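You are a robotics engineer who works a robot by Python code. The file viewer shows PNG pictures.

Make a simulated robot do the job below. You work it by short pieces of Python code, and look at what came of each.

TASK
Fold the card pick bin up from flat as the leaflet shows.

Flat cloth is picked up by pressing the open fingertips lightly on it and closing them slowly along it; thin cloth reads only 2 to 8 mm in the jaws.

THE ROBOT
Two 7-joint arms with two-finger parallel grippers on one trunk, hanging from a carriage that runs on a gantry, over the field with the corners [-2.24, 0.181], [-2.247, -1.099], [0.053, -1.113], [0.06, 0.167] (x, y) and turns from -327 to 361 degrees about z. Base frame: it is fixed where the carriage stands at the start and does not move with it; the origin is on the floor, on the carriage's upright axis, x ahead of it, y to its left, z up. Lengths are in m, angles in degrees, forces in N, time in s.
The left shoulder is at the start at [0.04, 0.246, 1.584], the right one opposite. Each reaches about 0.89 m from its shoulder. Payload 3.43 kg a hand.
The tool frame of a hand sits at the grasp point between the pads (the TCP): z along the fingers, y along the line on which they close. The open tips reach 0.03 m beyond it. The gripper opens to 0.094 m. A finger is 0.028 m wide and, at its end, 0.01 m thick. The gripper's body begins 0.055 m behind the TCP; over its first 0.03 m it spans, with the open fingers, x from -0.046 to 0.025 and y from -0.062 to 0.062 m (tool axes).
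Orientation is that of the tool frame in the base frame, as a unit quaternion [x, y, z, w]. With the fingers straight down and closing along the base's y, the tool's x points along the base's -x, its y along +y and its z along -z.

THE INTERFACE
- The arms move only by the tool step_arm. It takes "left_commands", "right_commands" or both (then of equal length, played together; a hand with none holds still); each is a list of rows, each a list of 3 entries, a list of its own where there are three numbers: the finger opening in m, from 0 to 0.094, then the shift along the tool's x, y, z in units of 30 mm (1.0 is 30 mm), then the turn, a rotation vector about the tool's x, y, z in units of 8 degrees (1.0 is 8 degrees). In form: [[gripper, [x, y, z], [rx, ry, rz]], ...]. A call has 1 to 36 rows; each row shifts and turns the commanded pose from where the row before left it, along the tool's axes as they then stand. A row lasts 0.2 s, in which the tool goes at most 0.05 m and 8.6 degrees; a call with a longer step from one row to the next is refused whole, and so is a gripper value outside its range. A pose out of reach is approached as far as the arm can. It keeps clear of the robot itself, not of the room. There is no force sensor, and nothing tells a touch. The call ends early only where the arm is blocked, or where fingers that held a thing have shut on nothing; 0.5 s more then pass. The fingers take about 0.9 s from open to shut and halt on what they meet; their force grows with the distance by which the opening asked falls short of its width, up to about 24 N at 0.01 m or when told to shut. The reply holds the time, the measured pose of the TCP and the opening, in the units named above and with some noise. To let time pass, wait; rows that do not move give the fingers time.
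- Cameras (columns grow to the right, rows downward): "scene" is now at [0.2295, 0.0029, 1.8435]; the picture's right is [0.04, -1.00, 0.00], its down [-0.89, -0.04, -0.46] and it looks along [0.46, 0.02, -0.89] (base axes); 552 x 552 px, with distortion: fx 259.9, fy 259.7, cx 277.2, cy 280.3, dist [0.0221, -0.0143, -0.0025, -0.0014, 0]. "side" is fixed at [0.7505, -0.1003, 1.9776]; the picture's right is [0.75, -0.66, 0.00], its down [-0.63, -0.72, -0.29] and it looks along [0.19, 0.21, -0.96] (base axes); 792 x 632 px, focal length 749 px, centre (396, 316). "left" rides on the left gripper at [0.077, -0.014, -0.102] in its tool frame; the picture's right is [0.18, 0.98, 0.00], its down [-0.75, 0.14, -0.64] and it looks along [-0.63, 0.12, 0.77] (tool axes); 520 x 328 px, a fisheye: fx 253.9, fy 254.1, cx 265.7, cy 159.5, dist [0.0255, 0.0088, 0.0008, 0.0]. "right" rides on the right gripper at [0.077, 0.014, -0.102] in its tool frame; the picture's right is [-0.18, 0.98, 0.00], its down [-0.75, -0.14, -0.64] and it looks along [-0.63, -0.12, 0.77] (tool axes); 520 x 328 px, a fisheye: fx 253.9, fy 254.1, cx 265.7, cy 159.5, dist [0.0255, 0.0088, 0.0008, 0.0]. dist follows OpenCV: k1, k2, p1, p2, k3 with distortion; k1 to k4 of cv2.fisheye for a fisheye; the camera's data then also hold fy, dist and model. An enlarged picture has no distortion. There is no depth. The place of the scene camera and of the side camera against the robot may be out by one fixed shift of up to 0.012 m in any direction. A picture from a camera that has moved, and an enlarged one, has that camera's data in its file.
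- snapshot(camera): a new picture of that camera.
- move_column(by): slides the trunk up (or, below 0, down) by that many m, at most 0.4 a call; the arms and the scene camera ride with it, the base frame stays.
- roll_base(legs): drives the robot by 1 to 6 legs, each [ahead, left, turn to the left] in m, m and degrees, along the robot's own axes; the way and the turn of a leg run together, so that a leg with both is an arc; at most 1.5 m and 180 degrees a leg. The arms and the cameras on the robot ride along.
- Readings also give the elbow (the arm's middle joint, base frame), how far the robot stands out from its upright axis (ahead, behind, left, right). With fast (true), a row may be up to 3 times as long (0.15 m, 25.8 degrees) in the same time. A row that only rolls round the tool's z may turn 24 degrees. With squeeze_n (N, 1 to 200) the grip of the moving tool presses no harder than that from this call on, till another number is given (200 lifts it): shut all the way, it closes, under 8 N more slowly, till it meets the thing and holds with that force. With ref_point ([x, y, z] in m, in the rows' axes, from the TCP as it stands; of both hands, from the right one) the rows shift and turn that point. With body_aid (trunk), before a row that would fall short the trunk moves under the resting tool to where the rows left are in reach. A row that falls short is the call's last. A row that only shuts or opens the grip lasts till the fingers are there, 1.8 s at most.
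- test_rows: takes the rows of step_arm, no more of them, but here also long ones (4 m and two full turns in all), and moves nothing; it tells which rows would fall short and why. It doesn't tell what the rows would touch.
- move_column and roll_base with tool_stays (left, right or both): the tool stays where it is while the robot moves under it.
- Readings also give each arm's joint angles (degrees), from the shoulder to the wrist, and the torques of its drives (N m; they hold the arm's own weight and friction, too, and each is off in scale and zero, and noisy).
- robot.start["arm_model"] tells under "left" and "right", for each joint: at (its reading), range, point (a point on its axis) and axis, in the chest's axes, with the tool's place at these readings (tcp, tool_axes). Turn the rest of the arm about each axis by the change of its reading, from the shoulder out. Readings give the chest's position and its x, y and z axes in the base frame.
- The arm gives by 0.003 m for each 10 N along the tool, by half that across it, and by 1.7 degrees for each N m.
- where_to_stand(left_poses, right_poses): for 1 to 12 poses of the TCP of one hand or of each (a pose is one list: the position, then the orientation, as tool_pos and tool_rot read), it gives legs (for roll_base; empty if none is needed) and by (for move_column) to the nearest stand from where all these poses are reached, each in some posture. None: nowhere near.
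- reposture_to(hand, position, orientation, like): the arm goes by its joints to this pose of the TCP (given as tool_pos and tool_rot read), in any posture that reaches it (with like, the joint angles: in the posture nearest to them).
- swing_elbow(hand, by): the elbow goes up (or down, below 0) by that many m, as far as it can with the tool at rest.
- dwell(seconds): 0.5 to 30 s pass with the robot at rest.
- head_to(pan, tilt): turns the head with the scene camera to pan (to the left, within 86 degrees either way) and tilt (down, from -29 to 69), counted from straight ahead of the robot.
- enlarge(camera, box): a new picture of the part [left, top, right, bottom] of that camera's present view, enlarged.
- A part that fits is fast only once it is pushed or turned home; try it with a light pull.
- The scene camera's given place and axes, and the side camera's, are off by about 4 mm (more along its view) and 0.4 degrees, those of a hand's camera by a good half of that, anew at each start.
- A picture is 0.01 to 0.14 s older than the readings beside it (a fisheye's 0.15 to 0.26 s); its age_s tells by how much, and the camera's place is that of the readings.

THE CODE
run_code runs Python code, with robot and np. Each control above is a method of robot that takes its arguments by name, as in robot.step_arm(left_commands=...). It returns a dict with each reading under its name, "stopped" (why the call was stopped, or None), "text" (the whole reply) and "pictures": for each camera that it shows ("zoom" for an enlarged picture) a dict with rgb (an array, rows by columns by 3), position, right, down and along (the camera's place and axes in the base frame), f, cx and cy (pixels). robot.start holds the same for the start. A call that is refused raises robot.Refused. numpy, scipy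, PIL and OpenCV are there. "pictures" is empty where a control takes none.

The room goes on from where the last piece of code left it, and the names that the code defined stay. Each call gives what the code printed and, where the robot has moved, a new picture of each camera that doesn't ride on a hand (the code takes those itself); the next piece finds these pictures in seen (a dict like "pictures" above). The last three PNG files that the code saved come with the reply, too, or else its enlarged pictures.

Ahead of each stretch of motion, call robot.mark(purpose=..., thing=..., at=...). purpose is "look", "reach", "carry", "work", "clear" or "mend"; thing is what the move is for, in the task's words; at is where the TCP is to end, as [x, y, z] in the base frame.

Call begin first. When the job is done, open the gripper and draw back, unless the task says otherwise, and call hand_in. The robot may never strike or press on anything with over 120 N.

Request:
begin()

```text
The code runs in /workdir/runs/start0.
time: 0.0
left_tool_pos: [0.3931, 0.2935, 1.087]
left_tool_rot: [0.0, 1.0, 0.0, 0.0]
left_gripper_width: 0.0941
left_joint angles: [-5.9, -1.2, 8.2, 106.3, -2.0, -100.2, -6.3]
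left_joint torques: [8.66, 1.31, -0.27, 8.38, 0.0, 0.03, -0.11]
left_elbow: [0.034, 0.2424, 1.2446]
right_tool_pos: [0.6019, -0.1782, 1.1523]
right_tool_rot: [0.0, 1.0, 0.0, 0.0]
right_gripper_width: 0.0939
right_joint angles: [31.7, -3.5, -6.7, 67.7, 3.0, -99.5, 4.6]
right_joint torques: [19.24, -2.84, 0.77, 9.43, -0.11, -0.08, 0.16]
right_elbow: [0.2439, -0.2215, 1.3115]
trunk travel left (down, up): [-0.737, 0.044]
robot x, y, heading: [-0.0007, -0.003, -0.1]
stands out: [0.648, 0.094, 0.355, 0.307]
chest position: [-0.0012, 0.0002, 1.5836]
chest axes: [[1.0, 0.0, 0.0], [0.0, 1.0, 0.0], [0.0, 0.0, 1.0]]
head pan, tilt: [2.4, 62.7]
at 0 s; pictures: scene, side
```

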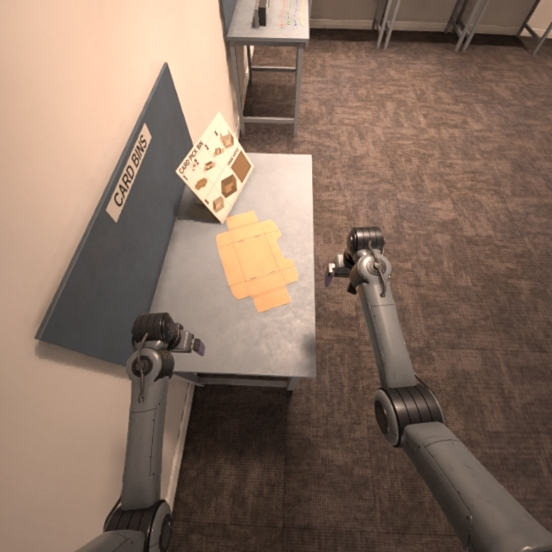

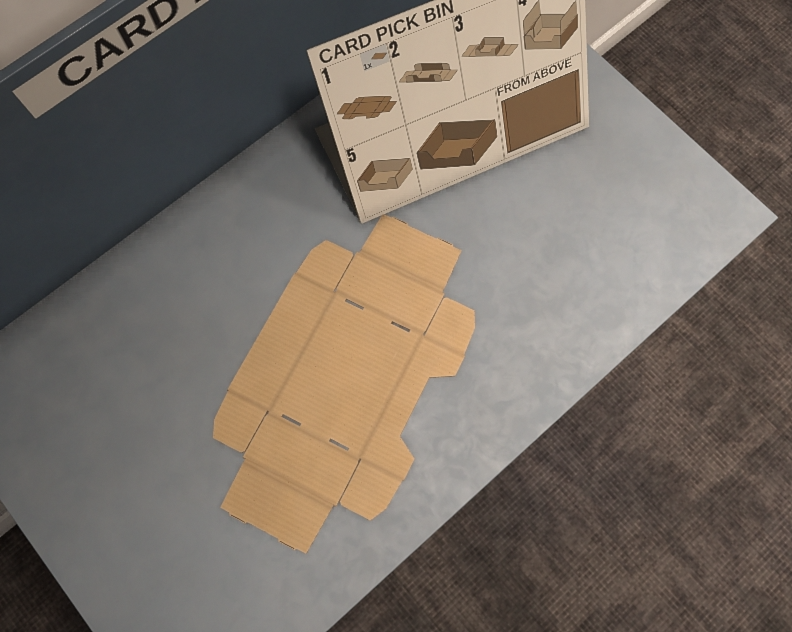

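```python
from PIL import Image
import cv2, json
def sv(p,name): Image.fromarray(p['rgb']).save(name)
r=robot.enlarge(camera='side',box=[300,0,600,230]); sv(r['pictures']['zoom'],'a.png'); print(r['pictures']['zoom']['rgb'].shape)
r=robot.enlarge(camera='side',box=[190,200,500,570]); sv(r['pictures']['zoom'],'b.png');print(r['pictures']['zoom']['rgb'].shape)
r=robot.enlarge(camera='scene',box=[165,105,275,230]); sv(r['pictures']['zoom'],'c.png')
print({k:v for k,v in robot.start.items() if k not in('pictures','text')})
print({k:v for k,v in r['pictures']['zoom'].items() if k!='rgb'})
```

```text
(632, 792, 3)
(632, 792, 3)
{'stopped': None, 'time': 0.0, 'left_tool_pos': [0.3931, 0.2935, 1.087], 'left_tool_rot': [0.0, 1.0, 0.0, 0.0], 'left_gripper_width': 0.0941, 'left_joint angles': [-5.9, -1.2, 8.2, 106.3, -2.0, -100.2, -6.3], 'left_joint torques': [8.66, 1.31, -0.27, 8.38, 0.0, 0.03, -0.11], 'left_elbow': [0.034, 0.2424, 1.2446], 'right_tool_pos': [0.6019, -0.1782, 1.1523], 'right_tool_rot': [0.0, 1.0, 0.0, 0.0], 'right_gripper_width': 0.0939, 'right_joint angles': [31.7, -3.5, -6.7, 67.7, 3.0, -99.5, 4.6], 'right_joint torques': [19.24, -2.84, 0.77, 9.43, -0.11, -0.08, 0.16], 'right_elbow': [0.2439, -0.2215, 1.3115], 'trunk travel left (down, up)': [-0.737, 0.044], 'robot x, y, heading': [-0.0007, -0.003, -0.1], 'stands out': [0.648, 0.094, 0.355, 0.307], 'chest position': [-0.0012, 0.0002, 1.5836], 'chest axes': [[1.0, 0.0, 0.0], [0.0, 1.0, 0.0], [0.0, 0.0, 1.0]], 'head pan, tilt': [2.4, 62.7], 'arm_model': {'left': {'at': [-5.92, -1.24, 8.22, 106.26, -2.03, -100.23, -6.31], 'range': [[-66.0, 170.0], [-23.0, 147.0], [-147.0, 147.0], [2.0, 144.0], [-84.0, 84.0], [-115.0, 115.0], [-172.0, 172.0]], 'point': [[0.04, 0.1732, 0.0], [0.04, 0.2462, 0.0], [0.0295, 0.244, -0.1011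], [0.0359, 0.2433, -0.3402], [0.317, 0.2845, -0.3207], [0.3934, 0.2929, -0.3068], [0.3934, 0.2929, -0.3618]], 'axis': [[0.0, -1.0, 0.0], [0.9947, 0.0, -0.1031], [0.1031, 0.0216, 0.9944], [0.1445, -0.9895, 0.0066], [-0.1766, -0.0193, 0.9841], [0.1099, -0.9939, 0.0003], [-0.0001, 0.0003, 1.0]], 'slides': [False, False, False, False, False, False, False], 'tcp': [0.3934, 0.2929, -0.4968], 'tool_axes': [[-1.0, 0.0, -0.0001], [0.0, 1.0, -0.0003], [0.0001, -0.0003, -1.0]]}, 'right': {'at': [31.66, -3.54, -6.67, 67.69, 3.0, -99.54, 4.57], 'range': [[-66.0, 170.0], [-23.0, 147.0], [-147.0, 147.0], [2.0, 144.0], [-84.0, 84.0], [-115.0, 115.0], [-172.0, 172.0]], 'point': [[0.04, -0.1732, 0.0], [0.04, -0.2462, 0.0], [0.0932, -0.2399, -0.0863], [0.2438, -0.2216, -0.2713], [0.5256, -0.1842, -0.2553], [0.6025, -0.1781, -0.2424], [0.6025, -0.1781, -0.2974]], 'axis': [[0.0, -1.0, 0.0], [-0.8512, 0.0, -0.5249], [0.5239, 0.0617, -0.8496], [0.1311, -0.9913, 0.0088], [0.1652, 0.0131, -0.9862], [0.0797, -0.9968, 0.0001], [0.0, -0.0001, -1.0]], 'slides': [False, False, False, False, False, False, False], 'tcp': [0.6025, -0.1781, -0.4324], 'tool_axes': [[-1.0, 0.0, 0.0], [0.0, 1.0, -0.0001], [0.0, -0.0001, -1.0]]}}}
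{'position': array([0.2295, 0.0029, 1.8435]), 'right': array([ 0.0413, -0.9991,  0.    ]), 'down': array([-0.8876, -0.0367, -0.4592]), 'along': array([ 0.4588,  0.019 , -0.8883]), 'f': 1162.6, 'cx': 529.6, 'cy': 775.2, 'age_s': 0.049}
at 0 s; pictures: a.png, b.png, c.png
```

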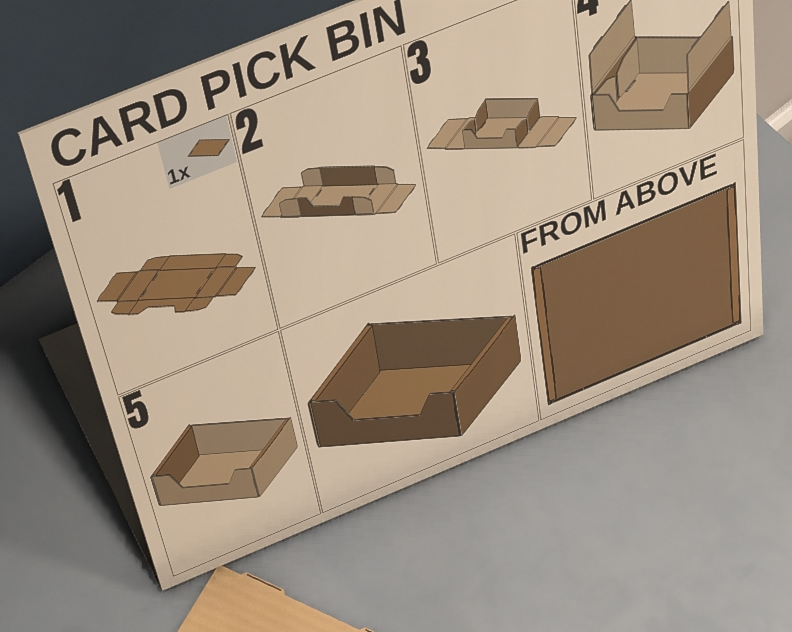

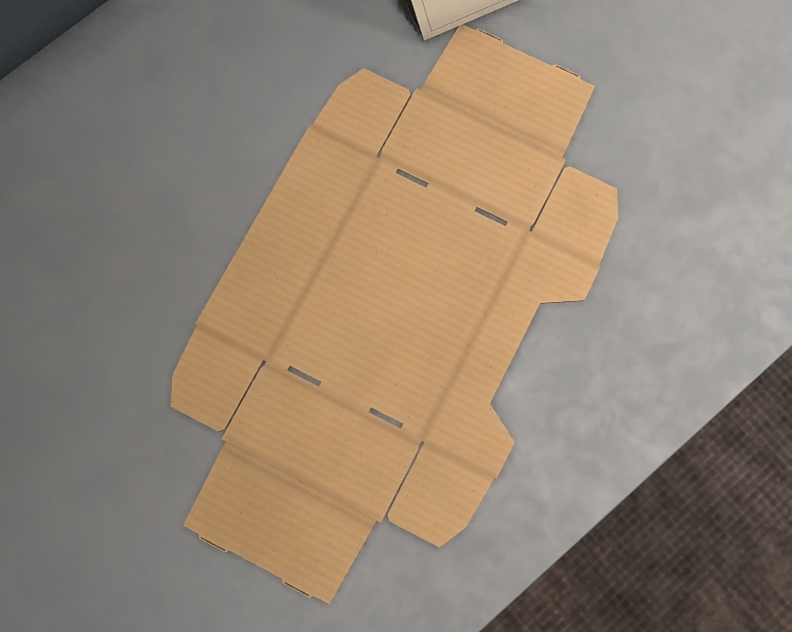

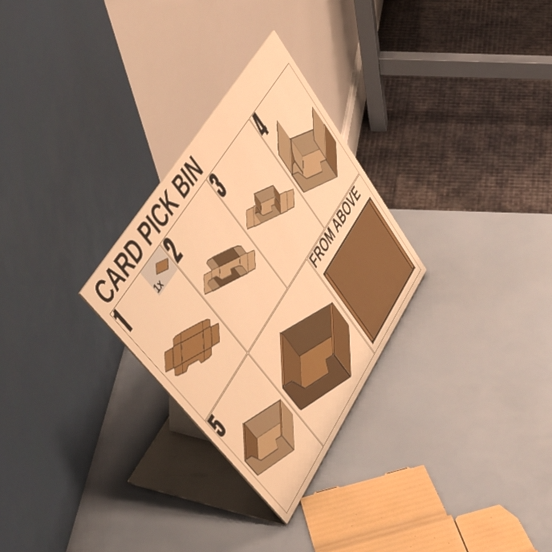

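```python
ims=[]
for b in ([330,70,410,134],[390,40,470,104],[450,15,530,79],[510,0,590,64],[345,140,425,204],[410,105,505,181]):
    r=robot.enlarge(camera='side',box=b); ims.append(r['pictures']['zoom']['rgb'])
Image.fromarray(np.hstack(ims[:2])).save('a.png');Image.fromarray(np.hstack(ims[2:4])).save('b.png');Image.fromarray(np.hstack(ims[4:])).save('c.png')
```

```text
at 0 s; pictures: a.png, b.png, c.png
```

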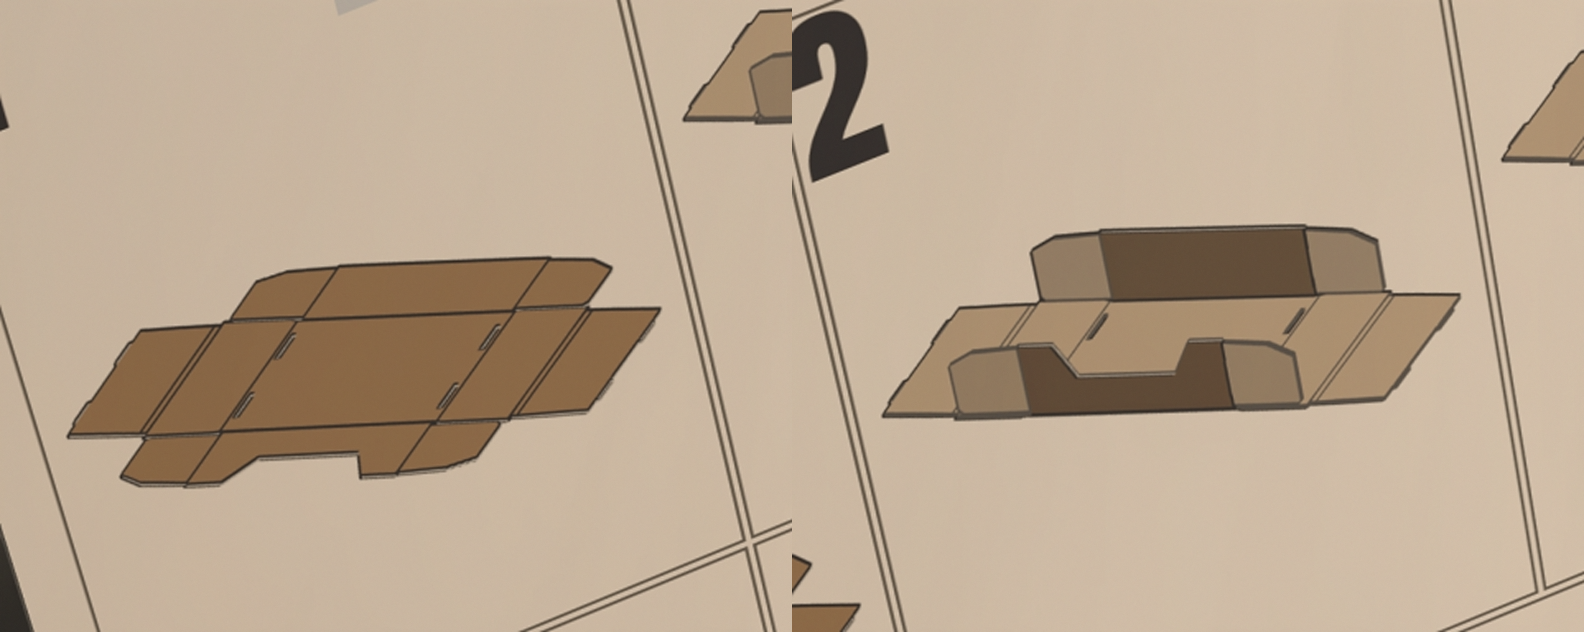

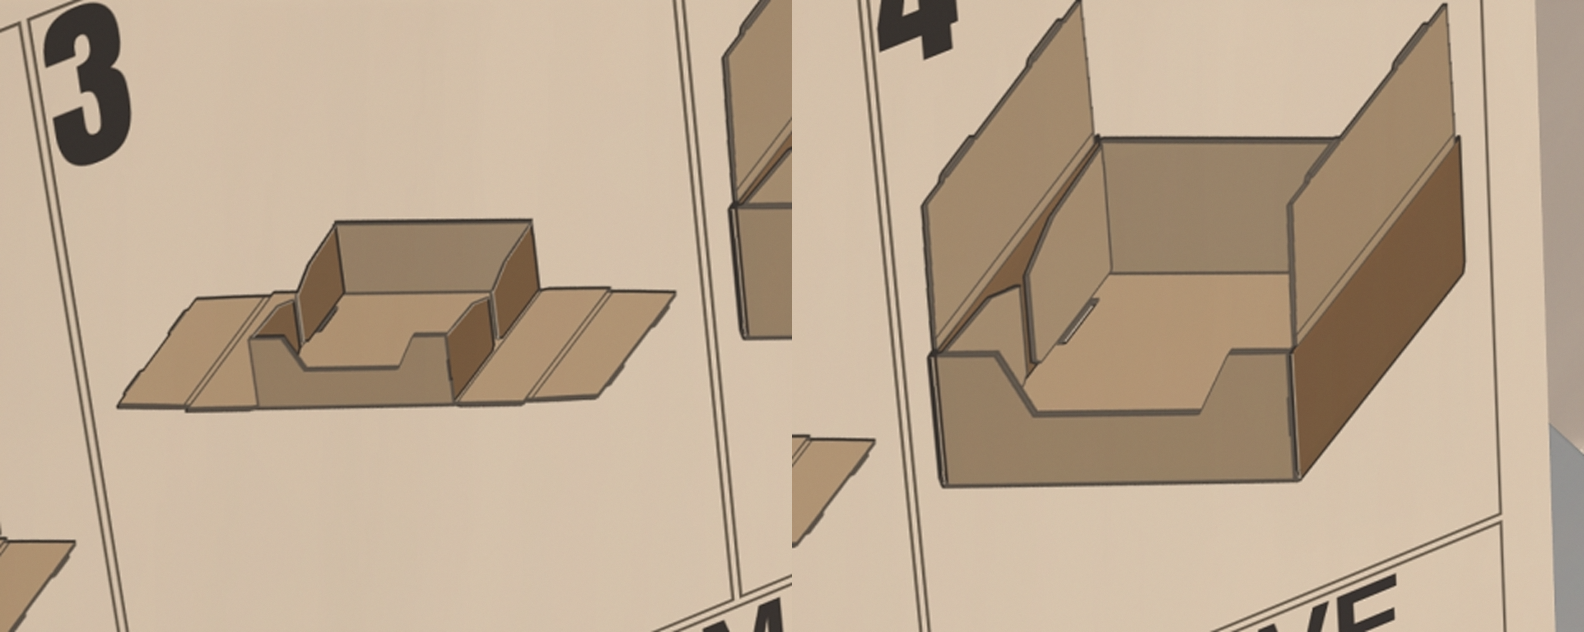

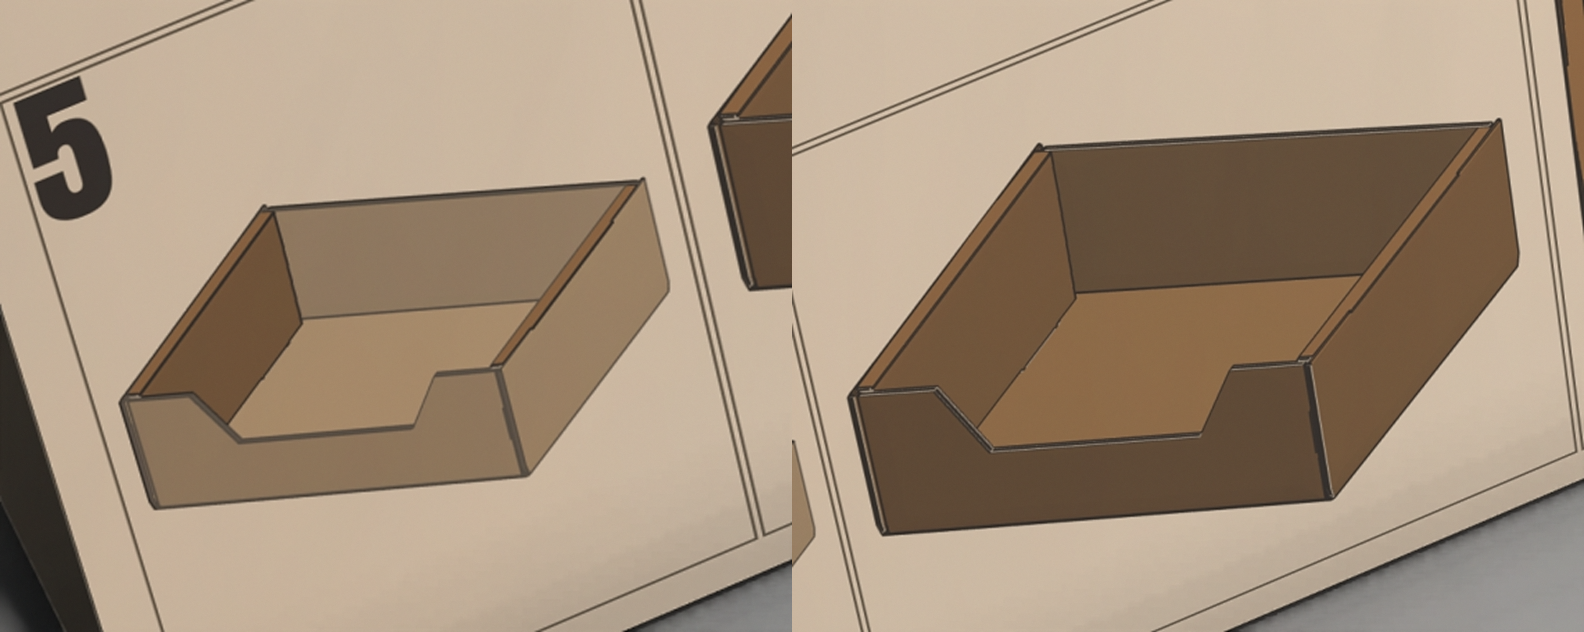

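```python
Z1=robot.enlarge(camera='side',box=[190,200,500,570])['pictures']['zoom']
Z2=robot.enlarge(camera='scene',box=[200,200,320,320])['pictures']['zoom']
for Z in (Z1,Z2): print({k:v for k,v in Z.items() if k!='rgb'})
Image.fromarray(Z1['rgb']).resize((1584,1264),Image.LANCZOS).save('a.png')
Image.fromarray(Z2['rgb']).resize((1104,1104),Image.LANCZOS).save('b.png')
L=robot.snapshot(camera='left')['pictures']['left'];R=robot.snapshot(camera='right')['pictures']['right']
Image.fromarray(np.hstack([L['rgb'],R['rgb']])).save('c.png')
print({k:v for k,v in L.items() if k!='rgb'})
```

```text
{'position': array([ 0.7505, -0.1003,  1.9776]), 'right': array([ 0.7512, -0.6601,  0.    ]), 'down': array([-0.6326, -0.7199, -0.2855]), 'along': array([ 0.1885,  0.2145, -0.9584]), 'f': 1279.1, 'cx': 483.1, 'cy': 198.1, 'age_s': 0.053}
{'position': array([0.2295, 0.0029, 1.8435]), 'right': array([ 0.0413, -0.9991,  0.    ]), 'down': array([-0.8876, -0.0367, -0.4592]), 'along': array([ 0.4588,  0.019 , -0.8883]), 'f': 1197.9, 'cx': 354.5, 'cy': 368.6, 'age_s': 0.049}
{'position': array([0.3159, 0.2771, 1.1883]), 'right': array([-1.848e-01,  9.828e-01, -3.000e-04]), 'down': array([0.7534, 0.1418, 0.642 ]), 'along': array([ 0.631 ,  0.1185, -0.7667]), 'f': 253.9, 'cx': 265.7, 'cy': 159.5, 'fy': 254.1, 'dist': array([0.0255, 0.0088, 0.0008, 0.    ]), 'model': 'fisheye', 'age_s': 0.231}
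at 0 s; pictures: a.png, b.png, c.png
```

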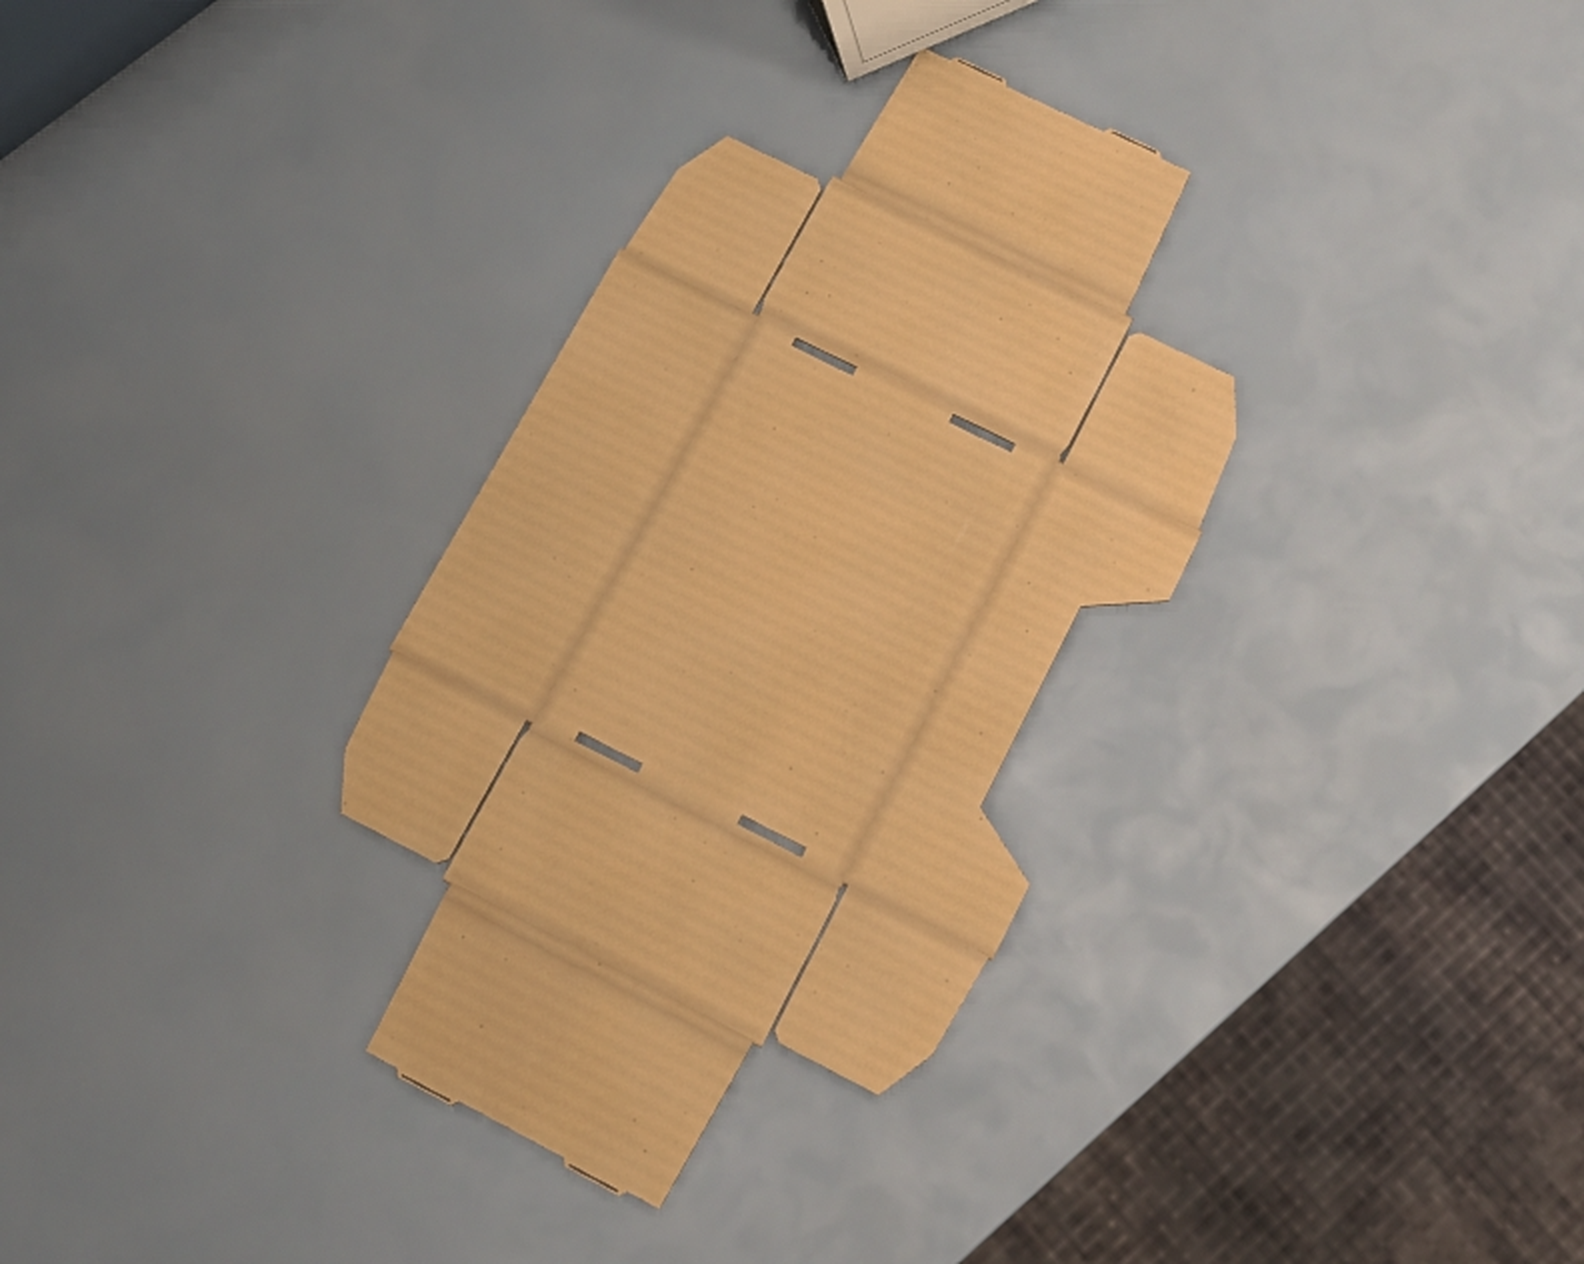

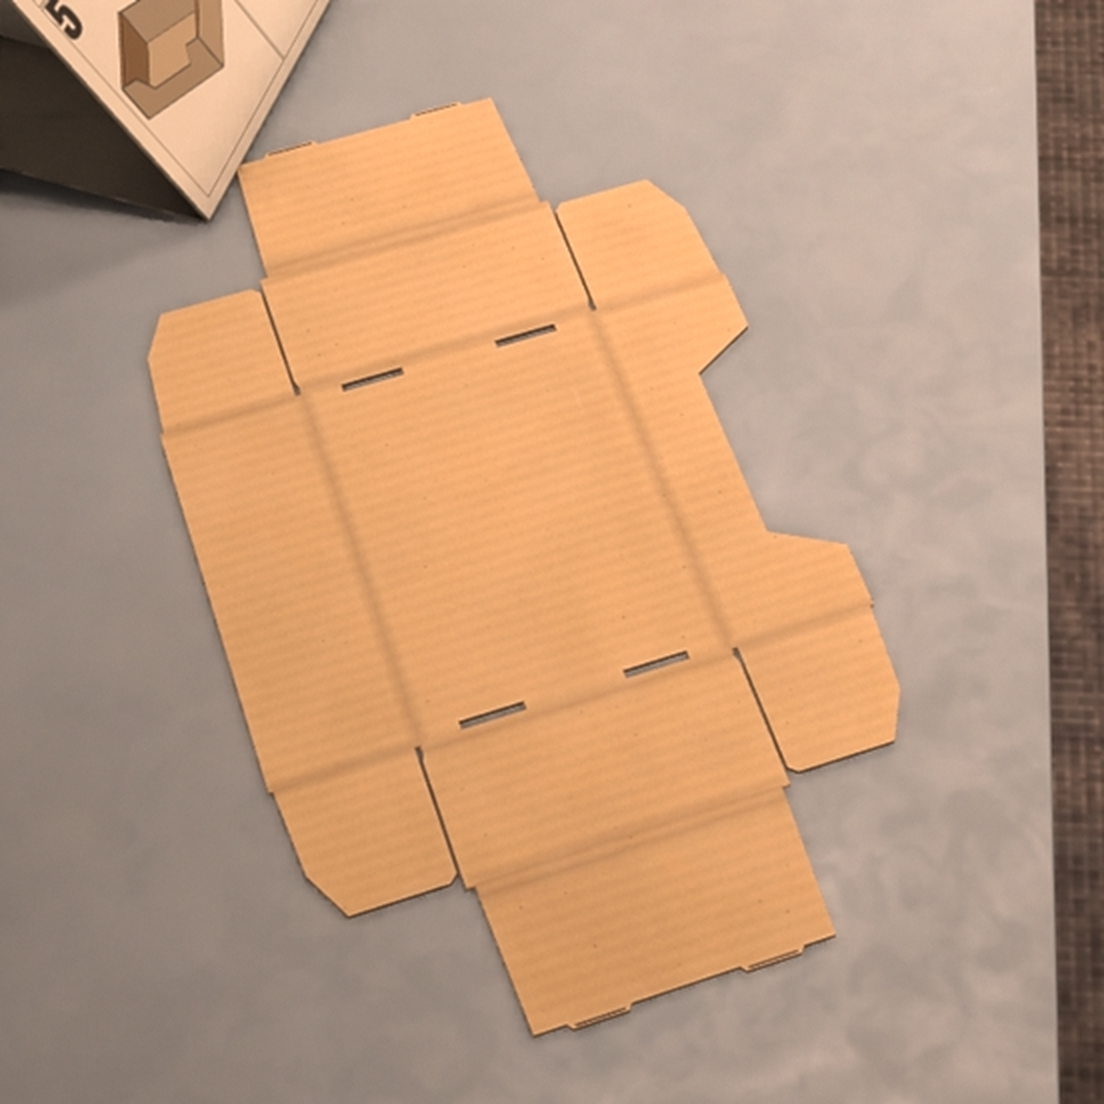

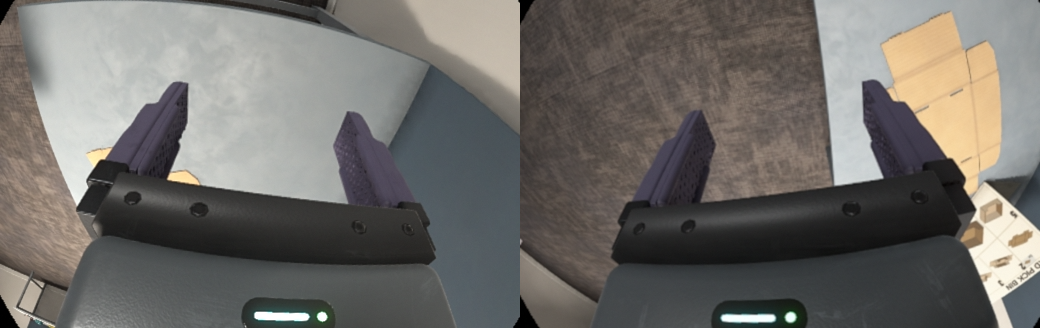

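```python
from scipy.spatial.transform import Rotation as Rot, Slerp
np.set_printoptions(precision=4,suppress=True,linewidth=160)
def ray(P,u,v):
    if P.get('model')=='fisheye':
        K=np.array([[P['f'],0,P['cx']],[0,P['fy'],P['cy']],[0,0,1]])
        x,y=cv2.fisheye.undistortPoints(np.array([[[u,v]]],float),K,np.array(P['dist'],float))[0,0]
    elif 'dist' in P:
        K=np.array([[P['f'],0,P['cx']],[0,P['fy'],P['cy']],[0,0,1]])
        x,y=cv2.undistortPoints(np.array([[[u,v]]],float),K,np.array(P['dist'],float))[0,0]
    else: x,y=(u-P['cx'])/P['f'],(v-P['cy'])/P['f']
    d=np.array(P['along'])+x*np.array(P['right'])+y*np.array(P['down'])
    return np.array(P['position']),d/np.linalg.norm(d)
def tri(rays):
    A=np.zeros((3,3));b=np.zeros(3)
    for o,d in rays:
        M=np.eye(3)-np.outer(d,d);A+=M;b+=M@o
    p=np.linalg.solve(A,b)
    return p,max(np.linalg.norm(np.cross(p-o,d)) for o,d in rays)
def onz(P,u,v,z):
    o,d=ray(P,u,v);return o+d*(z-o[2])/d[2]
def proj(P,X):
    X=np.atleast_2d(X)-np.array(P['position'])
    c=np.stack([X@np.array(P['right']),X@np.array(P['down']),X@np.array(P['along'])],1)
    K=np.array([[P['f'],0,P['cx']],[0,P.get('fy',P['f']),P['cy']],[0,0,1]])
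    if P.get('model')=='fisheye':
        return cv2.fisheye.projectPoints(c[None],np.zeros(3),np.zeros(3),K,np.array(P['dist'],float))[0][0]
    return cv2.projectPoints(c,np.zeros(3),np.zeros(3),K,np.array(P.get('dist',np.zeros(5)),float))[0][:,0]
pairs={
'far_in_L':((922,50),(238,166)),'far_in_R':((1190,172),(492,98)),
'near_in_L':((366,1049),(533,1034)),'near_in_R':((659,1208),(836,935)),
'far_out_L':((834,177),(261,281)),'far_out_R':((1132,319),(549,202)),
'near_out_L':((444,881),(466,888)),'near_out_R':((762,1046),(790,783)),
'slotFL':((824,356),(373,379)),'slotFR':((982,433),(526,335)),'slotNL':((608,752),(492,715)),'slotNR':((772,836),(656,663)),
'cFL':((756,314),(298,394)),'cFR':((1062,462),(594,309)),'cNL':((528,721),(418,747)),'cNR':((844,884),(736,648)),
'backF':((621,250),(161,436)),'backN':((390,650),(269,792)),
'frontF':((1200,530),(724,274)),'frontN':((992,959),(875,604)),
'n1':((1170,599),(748,324)),'n2':((1081,607),(701,373)),'n3':((981,807),(767,531)),'n4':((1029,884),(848,545)),
'eBF1':((728,136),(161,314)),'eBF2':((679,168),(148,357)),'eBN1':((342,812),(349,915)),'eBN2':((345,750),(306,875)),
'eFF1':((1234,377),(649,180)),'eFF2':((1236,435),(685,207)),'eFN1':((878,1094),(894,740)),'eFN2':((933,1052),(900,688))}
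W={}
for k,(a,b) in pairs.items():
    p,e=tri([ray(Z1,a[0]/2-.25,a[1]/2-.25),ray(Z2,b[0]/2-.25,b[1]/2-.25)]);W[k]=p;print(k,p,round(e,4))
S0=robot.start['pictures']['scene'];D0=robot.start['pictures']['side']
zt=np.mean([p[2] for p in W.values()]);print(zt)
for u,v in [(312,154),(316,376),(170,371)]: print(onz(S0,u,v,zt))
for u,v in [(778,217),(327,631),(0,328),(310,100),(362,223),(589,127)]: print(onz(D0,u,v,zt))
print(tri([ray(D0,307,50),ray(S0,176,171)]))
```

```text
far_in_L [1.067  0.2894 0.8606] 0.0032
far_in_R [1.121  0.1601 0.8586] 0.0035
near_in_L [0.5889 0.0973 0.8637] 0.0032
near_in_R [ 0.641  -0.0333  0.8624] 0.0028
far_out_L [0.9943 0.2686 0.8577] 0.0034
far_out_R [1.0519 0.1245 0.8578] 0.0035
near_out_L [0.6568 0.1319 0.8625] 0.0025
near_out_R [ 0.7152 -0.0113  0.8621] 0.0026
slotFL [0.9334 0.204  0.8604] 0.0034
slotFR [0.9635 0.1292 0.8604] 0.003
slotNL [0.7448 0.1281 0.8622] 0.003
slotNR [0.7752 0.0532 0.8625] 0.0027
cFL [0.9232 0.2404 0.8598] 0.0032
cFR [0.982  0.0956 0.8593] 0.0027
cNL [0.727  0.1613 0.862 ] 0.0036
cNR [0.7851 0.0166 0.8621] 0.0032
backF [0.8964 0.3059 0.8582] 0.0035
backN [0.701  0.2265 0.8623] 0.0032
frontF [1.0074 0.0307 0.8589] 0.0032
frontN [ 0.8121 -0.0488  0.8614] 0.0029
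n1 [0.976  0.0169 0.8589] 0.0027
n2 [0.9433 0.0397 0.8608] 0.0031
n3 [0.8516 0.0033 0.8602] 0.0025
n4 [ 0.8451 -0.0356  0.8605] 0.0029
eBF1 [0.9699 0.3164 0.8597] 0.0035
eBF2 [0.9422 0.3187 0.8607] 0.0035
eBN1 [0.6418 0.1835 0.8627] 0.0034
eBN2 [0.6593 0.204  0.8647] 0.0029
eFF1 [1.0678 0.0729 0.8588] 0.0036
eFF2 [1.0496 0.0526 0.8598] 0.003
eFN1 [ 0.7393 -0.0586  0.8621] 0.0026
eFN2 [ 0.7679 -0.0611  0.86  ] 0.0029
0.860745378689564
[ 1.5451 -0.1394  0.8607]
[ 0.3576 -0.1307  0.8607]
[0.3539 0.3929 0.8607]
[ 1.5454 -0.1331  0.8607]
[ 0.5985 -0.1288  0.8607]
[0.4967 0.5399 0.8607]
[1.1134 0.5345 0.8607]
[1.0324 0.3037 0.8607]
[1.4331 0.1846 0.8607]
(array([1.0725, 0.4417, 1.1228]), np.float64(0.0044055478351796434))
at 0 s; pictures: none, as the robot has not moved
```

```python
def zoom(c,b): return robot.enlarge(camera=c,box=[int(x) for x in b])['pictures']['zoom']
a=zoom('scene',[310,215,400,305]);b=zoom('scene',[120,300,215,395]);c=zoom('scene',[250,330,330,410])
Image.fromarray(np.hstack([a['rgb'],b['rgb'],c['rgb']])).save('a.png')
RZ0=zoom('right',[330,0,510,200]);print(RZ0['rgb'].shape,{k:v for k,v in RZ0.items() if k!='rgb'})
RZ1=zoom('right',[340,5,490,100])
d=zoom('right',[320,60,440,150]);e=zoom('right',[120,95,240,185])
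Image.fromarray(np.vstack([np.hstack([RZ0['rgb'],RZ1['rgb']]),np.hstack([e['rgb'],d['rgb']])])).resize((2080,1312),Image.LANCZOS).save('b.png')
f=zoom('scene',[245,270,305,330]);sv(f,'c.png')
```

```text
(520, 520, 3) {'position': array([ 0.5275, -0.1631,  1.2532]), 'right': array([0.1846, 0.9828, 0.0002]), 'down': array([ 0.7538, -0.1416,  0.6417]), 'along': array([ 0.6308, -0.1184, -0.767 ]), 'f': 376.4, 'cx': -98.3, 'cy': 418.7, 'age_s': 0.189}
at 0 s; pictures: a.png, c.png
```

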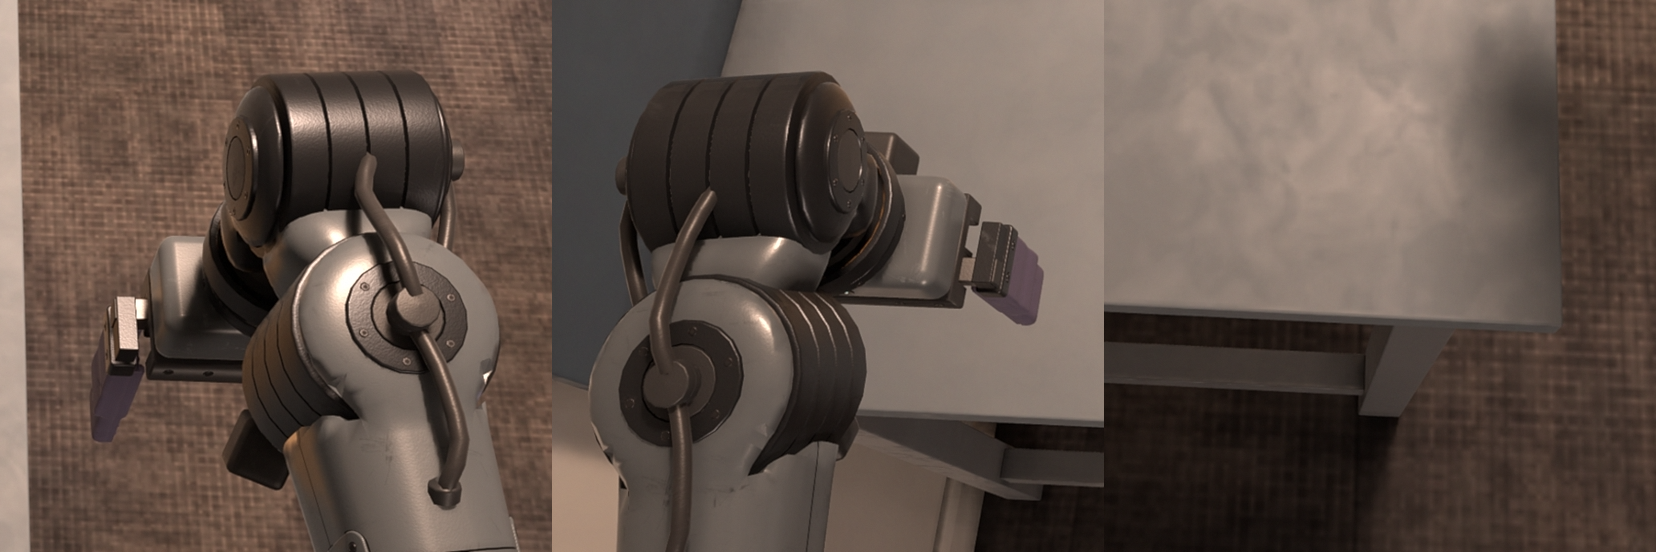

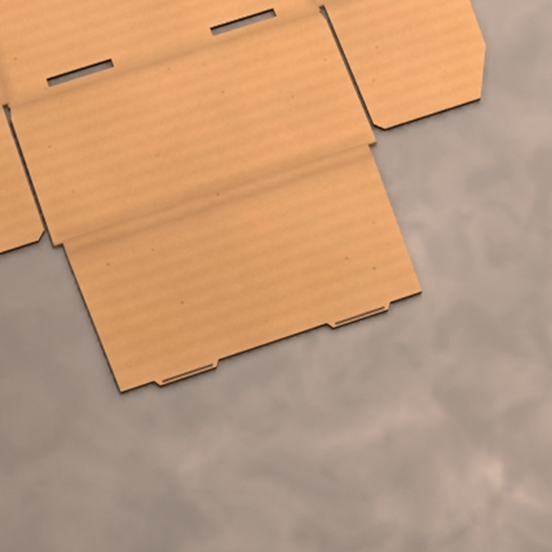

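```python
Image.fromarray(RZ0['rgb']).resize((1040,1040),Image.LANCZOS).save('a.png')
Image.fromarray(np.hstack([e['rgb'],d['rgb']])).save('b.png')
# blank in own frame (u toward the near flap A, v toward the notched front wall)
Q={k:onz(Z1,a[0]/2-.25,a[1]/2-.25,zt) for k,(a,b) in pairs.items()}
C0=np.mean([Q[k] for k in('cFL','cFR','cNL','cNR')],0)
uu=(Q['near_in_L']+Q['near_in_R']-Q['far_in_L']-Q['far_in_R']);uu/=np.linalg.norm(uu);vv=np.cross([0,0,1],uu)
print(C0,np.degrees(np.arctan2(uu[1],uu[0]))%360)
BL={k:np.array([(p-C0)@uu,(p-C0)@vv]) for k,p in Q.items()}
for k in BL: print(k,BL[k])
AM=robot.start['arm_model']
def fk(h,q):
    m=AM[h];Rm=np.eye(3);t=np.zeros(3);pts=[];axs=[]
    for i in range(7):
        p=np.array(m['point'][i]);a=np.array(m['axis'][i]);a/=np.linalg.norm(a)
        pts.append(Rm@p+t);axs.append(Rm@a)
        Ri=Rot.from_rotvec(a*np.radians(q[i]-m['at'][i])).as_matrix()
        t=t+Rm@(p-Ri@p);Rm=Rm@Ri
    return Rm@np.array(m['tcp'])+t,Rm@np.array(m['tool_axes']).T,np.array(pts),np.array(axs)
print(fk('left',AM['left']['at'])[:2])
print(onz(c,455,326,zt-.003),onz(c,0,301,zt-.003),onz(c,450,0,zt-.003))
```

```text
[0.8547 0.1317 0.8607] 201.89537679565237
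far_in_L [-0.2575 -0.07  ]
far_in_R [-0.2588  0.0701]
near_in_L [ 0.2581 -0.0708]
near_in_R [0.2584 0.0709]
far_out_L [-0.1815 -0.0773]
far_out_R [-0.1813  0.0774]
near_out_L [ 0.1823 -0.0766]
near_out_R [0.1814 0.0783]
slotFL [-0.1017 -0.0407]
slotFR [-0.1016  0.0403]
slotNL [ 0.1017 -0.0406]
slotNR [0.1015 0.0406]
cFL [-0.1055 -0.0781]
cFR [-0.1057  0.0787]
cNL [ 0.1056 -0.0786]
cNR [0.1057 0.0779]
backF [-0.1049 -0.1486]
backN [ 0.1056 -0.1487]
frontF [-0.1053  0.1479]
frontN [0.1052 0.1491]
n1 [-0.0707  0.1495]
n2 [-0.0496  0.1157]
n3 [0.0495 0.1158]
n4 [0.0697 0.1491]
eBF1 [-0.1773 -0.1314]
eBF2 [-0.1528 -0.1442]
eBN1 [ 0.1766 -0.1311]
eBN2 [ 0.1528 -0.1437]
eFF1 [-0.1772  0.1311]
eFF2 [-0.1527  0.1435]
eFN1 [0.1767 0.1312]
eFN2 [0.1509 0.1441]
(array([ 0.3934,  0.2929, -0.4968]), array([[-1.    ,  0.    ,  0.0001],
       [ 0.    ,  1.    , -0.0003],
       [-0.0001, -0.0003, -1.    ]]))
[ 0.3539 -0.1307  0.8577] [0.3564 0.1061 0.8577] [ 0.5273 -0.1326  0.8577]
at 0 s; pictures: a.png, b.png
```

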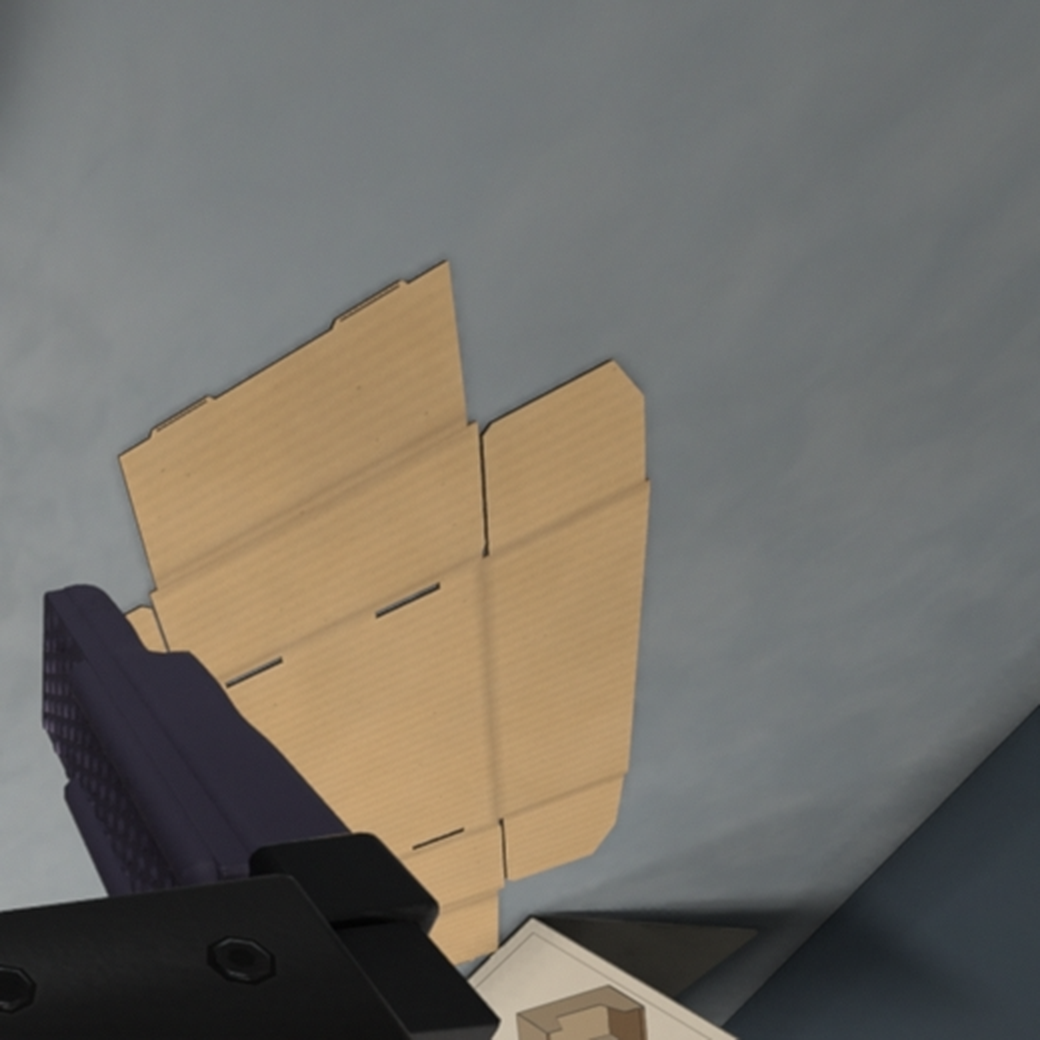

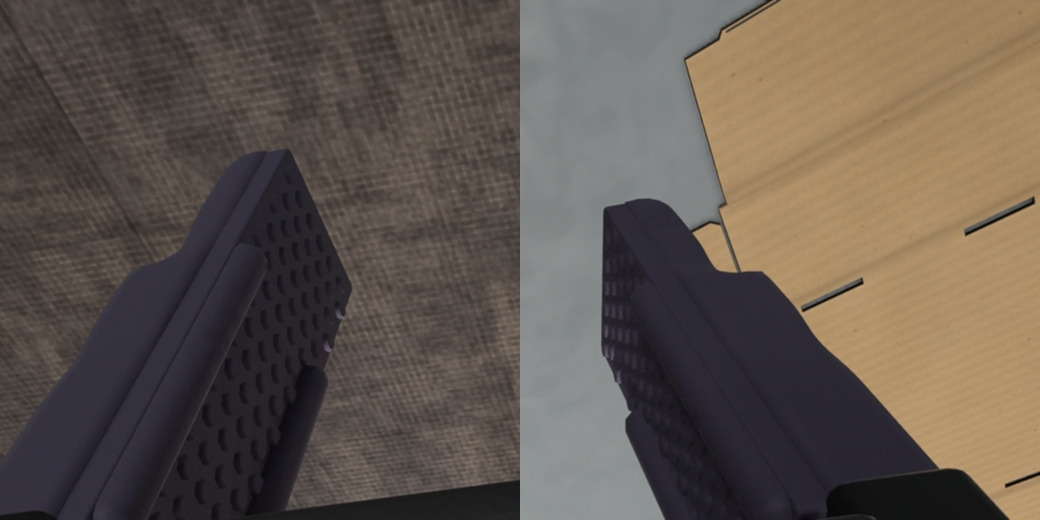

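```python
from scipy.optimize import least_squares, minimize
obs={'near_in_L':(447,261),'near_in_R':(119,457),'near_out_L':(476,421),'near_out_R':(151,593),'slotNL':(408,600),'slotNR':(254,672),'cNL':(486,555),'backN':(650,481),'eBN1':(612,360),'eBN2':(644,394),'backF':(628,772),'slotFL':(438,839),'cFL':(502,820),'eBF1':(593,853)}
def b2w(pose,p):
    x,y,z,ph=pose;c_,s_=np.cos(np.radians(ph)),np.sin(np.radians(ph));p=np.atleast_2d(np.array(p,float))
    h=p[:,2] if p.shape[1]>2 else 0*p[:,0]
    return np.squeeze(np.stack([x+c_*p[:,0]-s_*p[:,1],y+s_*p[:,0]+c_*p[:,1],z+h],1))
def fitpose(P,obs,p0,sc=2,fixz=None):
    ks=list(obs);uv=(np.array([obs[k] for k in ks])+.5)/sc-.5;B=np.array([BL[k] for k in ks])
    def f(x):
        r=(proj(P,b2w(x,B))-uv).ravel()
        return np.append(r,1e5*(x[2]-fixz)) if fixz else r
    s=least_squares(f,p0,x_scale=[.01,.01,.01,1]);return s.x,np.abs(s.fun).max()
print(fitpose(RZ0,obs,[*C0,201.9]))
# finger shape from right camera (tool frame)
Rt=Rot.from_quat(robot.start['right_tool_rot']).as_matrix();pt=np.array(robot.start['right_tool_pos'])
def tl(P,u,v,ax,val):
    o,dd=ray(P,u,v);o=Rt.T@(o-pt);dd=Rt.T@dd;return o+dd*(val-o[ax])/dd[ax]
for P,uvs,y in((e,[(289,150),(351,292),(262,252),(322,368)],-.047),(d,[(84,207),(82,350),(112,288),(106,420)],.047)):
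    for u,v in uvs: print(tl(P,u,v,1,y))
for u,v in [(130,200),(160,220),(198,270),(242,273),(305,347),(415,468)]: print('outer',tl(d,u,v,0,.011))
```

```text
(array([  0.8608,   0.1339,   0.8509, 202.0011]), np.float64(0.8397920612192991))
[ 0.0148 -0.047   0.0289]
[-0.012  -0.047   0.0279]
[ 0.0103 -0.047   0.0079]
[-0.0116 -0.047   0.0079]
[0.0159 0.047  0.0278]
[-0.0109  0.047   0.0274]
[0.0104 0.047  0.0104]
[-0.0144  0.047   0.0106]
outer [0.011  0.0574 0.0381]
outer [0.011  0.0595 0.0286]
outer [0.011  0.0593 0.0105]
outer [0.011  0.0644 0.0076]
outer [ 0.011   0.0643 -0.0127]
outer [ 0.011   0.0647 -0.0364]
at 0 s; pictures: none, as the robot has not moved
```

```python
def Rz(a): return Rot.from_euler('z',a,degrees=True).as_matrix()
def dirv(a): return np.array([np.cos(np.radians(a)),np.sin(np.radians(a)),0])
EZ=np.array([0,0,1.])
def ori(camdir,lean=0,leandir=None):
    # fingers down, camera (tool x) toward azimuth camdir; the hand's body leans by lean toward azimuth leandir
    x=dirv(camdir);z=-EZ;R0=np.stack([x,np.cross(z,x),z],1)
    if leandir is None: leandir=camdir
    return Rot.from_rotvec(np.cross(EZ,dirv(leandir))*np.radians(lean)).as_matrix()@R0
def ik(h,p,R,stand,q0=None):
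    x,y,z,hd=stand;Rc=Rz(hd);pc=Rc.T@(np.array(p)-[x,y,z]);Rg=Rc.T@R
    rg=np.array(AM[h]['range']);q0=np.array(q0 if q0 is not None else [30,20,0,80,0,-90,0],float);mid=rg.mean(1);hw=(rg[:,1]-rg[:,0])/2
    def f(q):
        a,b,_,_=fk(h,q);return np.concatenate([(a-pc)*1000,Rot.from_matrix(b@Rg.T).as_rotvec()*300,1.5*((q-mid)/hw)**4])
    s=least_squares(f,np.clip(q0,rg[:,0]+1,rg[:,1]-1),bounds=(rg[:,0],rg[:,1]),max_nfev=60)
    el=Rc@fk(h,s.x)[2][3]+[x,y,z]
    return s.x.round(0),round(np.linalg.norm(s.fun[:6]),1),el.round(2)
Cw=np.array([.48,-.009,.851])
def w(X,Y,h): return Cw+X*dirv(45)+Y*dirv(135)+h*EZ
def tcp(tip,R): return tip-R[:,2]*.03
tests=[]
for h,s in(('left',1),('right',-1)):
    o=45+90*s
    tests+=[(h,'hold',w(-.02,0,0),ori(o)),(h,'wall0',w(-.085,.14*s,-.04),ori(o,40)),(h,'wall1',w(-.085,.06*s,.03),ori(o,40)),(h,'earfar',w(.1,.16*s,.02),ori(o,20)),(h,'flap0',w(-.03,.25*s,-.04),ori(o,40)),(h,'roll',w(0,.1*s,.11),ori(225))]
import time
for st in([.05,-.3,1.35,35],[.05,-.12,1.35,35],[.05,-.4,1.3,45]):
    print(st)
    for h,n,t,R in tests: print(' ',h,n,*ik(h,tcp(t,R),R,st))
```

```text
[0.05, -0.3, 1.35, 35]
  left hold [ 22. -11. -31.  74.  15. -98. -62.] 0.0 [ 0.11 -0.06  1.05]
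  left wall0 [  9. -23.  44.  81. -84. -79. -37.] 39.6 [ 0.07 -0.12  1.04]
  left wall1 [  3. -23.  21.  93. -84. -74. -15.] 48.6 [ 0.05 -0.15  1.04]
  left earfar [ 33. -11.  29.  63. -58. -95. -42.] 0.0 [0.14 0.   1.08]
  left flap0 [  39.  -23.   92.   77.  -75. -115.  -75.] 0.1 [ 0.17 -0.04  1.1 ]
  left roll [  20.   -6.  -18.   96.    0. -115.   29.] 8.9 [ 0.08 -0.03  1.04]
  right hold [ 20.  -9. -30.  76.  17. -99. -86.] 0.0 [ 0.3  -0.34  1.05]
  right wall0 [  34.  -23.   73.   66.  -70. -115.  -78.] 1.2 [ 0.32 -0.28  1.09]
  right wall1 [  12.  -22.   12.   91.   36. -115. -140.] 0.0 [ 0.23 -0.32  1.05]
  right earfar [ 53.  -1.  15.  25. -46. -80. -63.] 0.0 [ 0.46 -0.32  1.17]
  right flap0 [ 42.   7.  54.  26. -66. -94. -72.] 0.0 [ 0.46 -0.4   1.11]
  right roll [  26.   -4.  -19.   89.   12. -115.   -1.] 0.0 [ 0.35 -0.35  1.06]
[0.05, -0.12, 1.35, 35]
  left hold [ 18. -19. -47.  71.   4. -97. -34.] 0.0 [0.11 0.06 1.06]
  left wall0 [ -7.  15. -27. 104. -57. -42.   9.] 0.1 [-0.11  0.16  1.02]
  left wall1 [  1.   6. -33. 106. -64. -53.  23.] 0.0 [-0.04  0.14  1.01]
  left earfar [  11.  -17.  -14.   88.   42.  -96. -105.] 0.0 [0.08 0.07 1.04]
  left flap0 [  5.  40. -38. 104. -53. -20.  22.] 0.0 [-0.14  0.3   1.08]
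  left roll [  13.  -11.  -39.  100.    0. -115.   50.] 14.2 [0.07 0.09 1.04]
  right hold [  -2.    5.  -19.  108.   14. -105.  -94.] 0.0 [ 0.25 -0.3   1.01]
  right wall0 [  14.  -17.   53.   88.    0. -115. -145.] 25.7 [ 0.26 -0.18  1.03]
  right wall1 [   0.  -23.   30.  107.   20. -115. -147.] 58.2 [ 0.18 -0.19  1.03]
  right earfar [  28.   -6.   29.   74.   -4. -108. -118.] 0.0 [ 0.36 -0.18  1.06]
  right flap0 [  28.    3.   55.   61.   -0. -115. -145.] 3.5 [ 0.39 -0.23  1.06]
  right roll [   3.    0.    1.  116.   -0. -115.  -11.] 28.5 [ 0.27 -0.27  1.01]
[0.05, -0.4, 1.3, 45]
  left hold [ 33. -16. -24.  62.   5. -99. -66.] 0.0 [ 0.12 -0.13  1.05]
  left wall0 [  39.  -23.   72.   60.  -84. -111.  -51.] 24.1 [ 0.13 -0.12  1.06]
  left wall1 [ 37. -23.  47.  55. -84. -97. -31.] 67.9 [ 0.13 -0.13  1.06]
  left earfar [ 58.  -2.  15.  24. -43. -81. -54.] 0.0 [0.12 0.01 1.15]
  left flap0 [  40.  -15.   64.   62.  -46. -109.  -85.] 0.0 [ 0.1  -0.08  1.05]
  left roll [  36.  -11.  -14.   78.    0. -115.   18.] 6.0 [ 0.11 -0.09  1.05]
  right hold [  31.  -11.  -25.   69.   20. -102.  -83.] 0.0 [ 0.33 -0.35  1.03]
  right wall0 [  40.  -23.   77.   67.  -72. -115.  -68.] 16.5 [ 0.33 -0.32  1.06]
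  right wall1 [  46.  -23.   72.   54.  -84. -115.  -44.] 68.4 [ 0.35 -0.3   1.08]
  right earfar [ 58.   2.  19.  25. -44. -83. -58.] 0.0 [ 0.48 -0.35  1.14]
  right flap0 [  40.   -9.   62.   60.  -33. -109.  -99.] 0.0 [ 0.39 -0.37  1.05]
  right roll [  34.   -7.  -10.   82.    0. -115.   12.] 13.7 [ 0.37 -0.36  1.04]
at 0 s; pictures: none, as the robot has not moved
```

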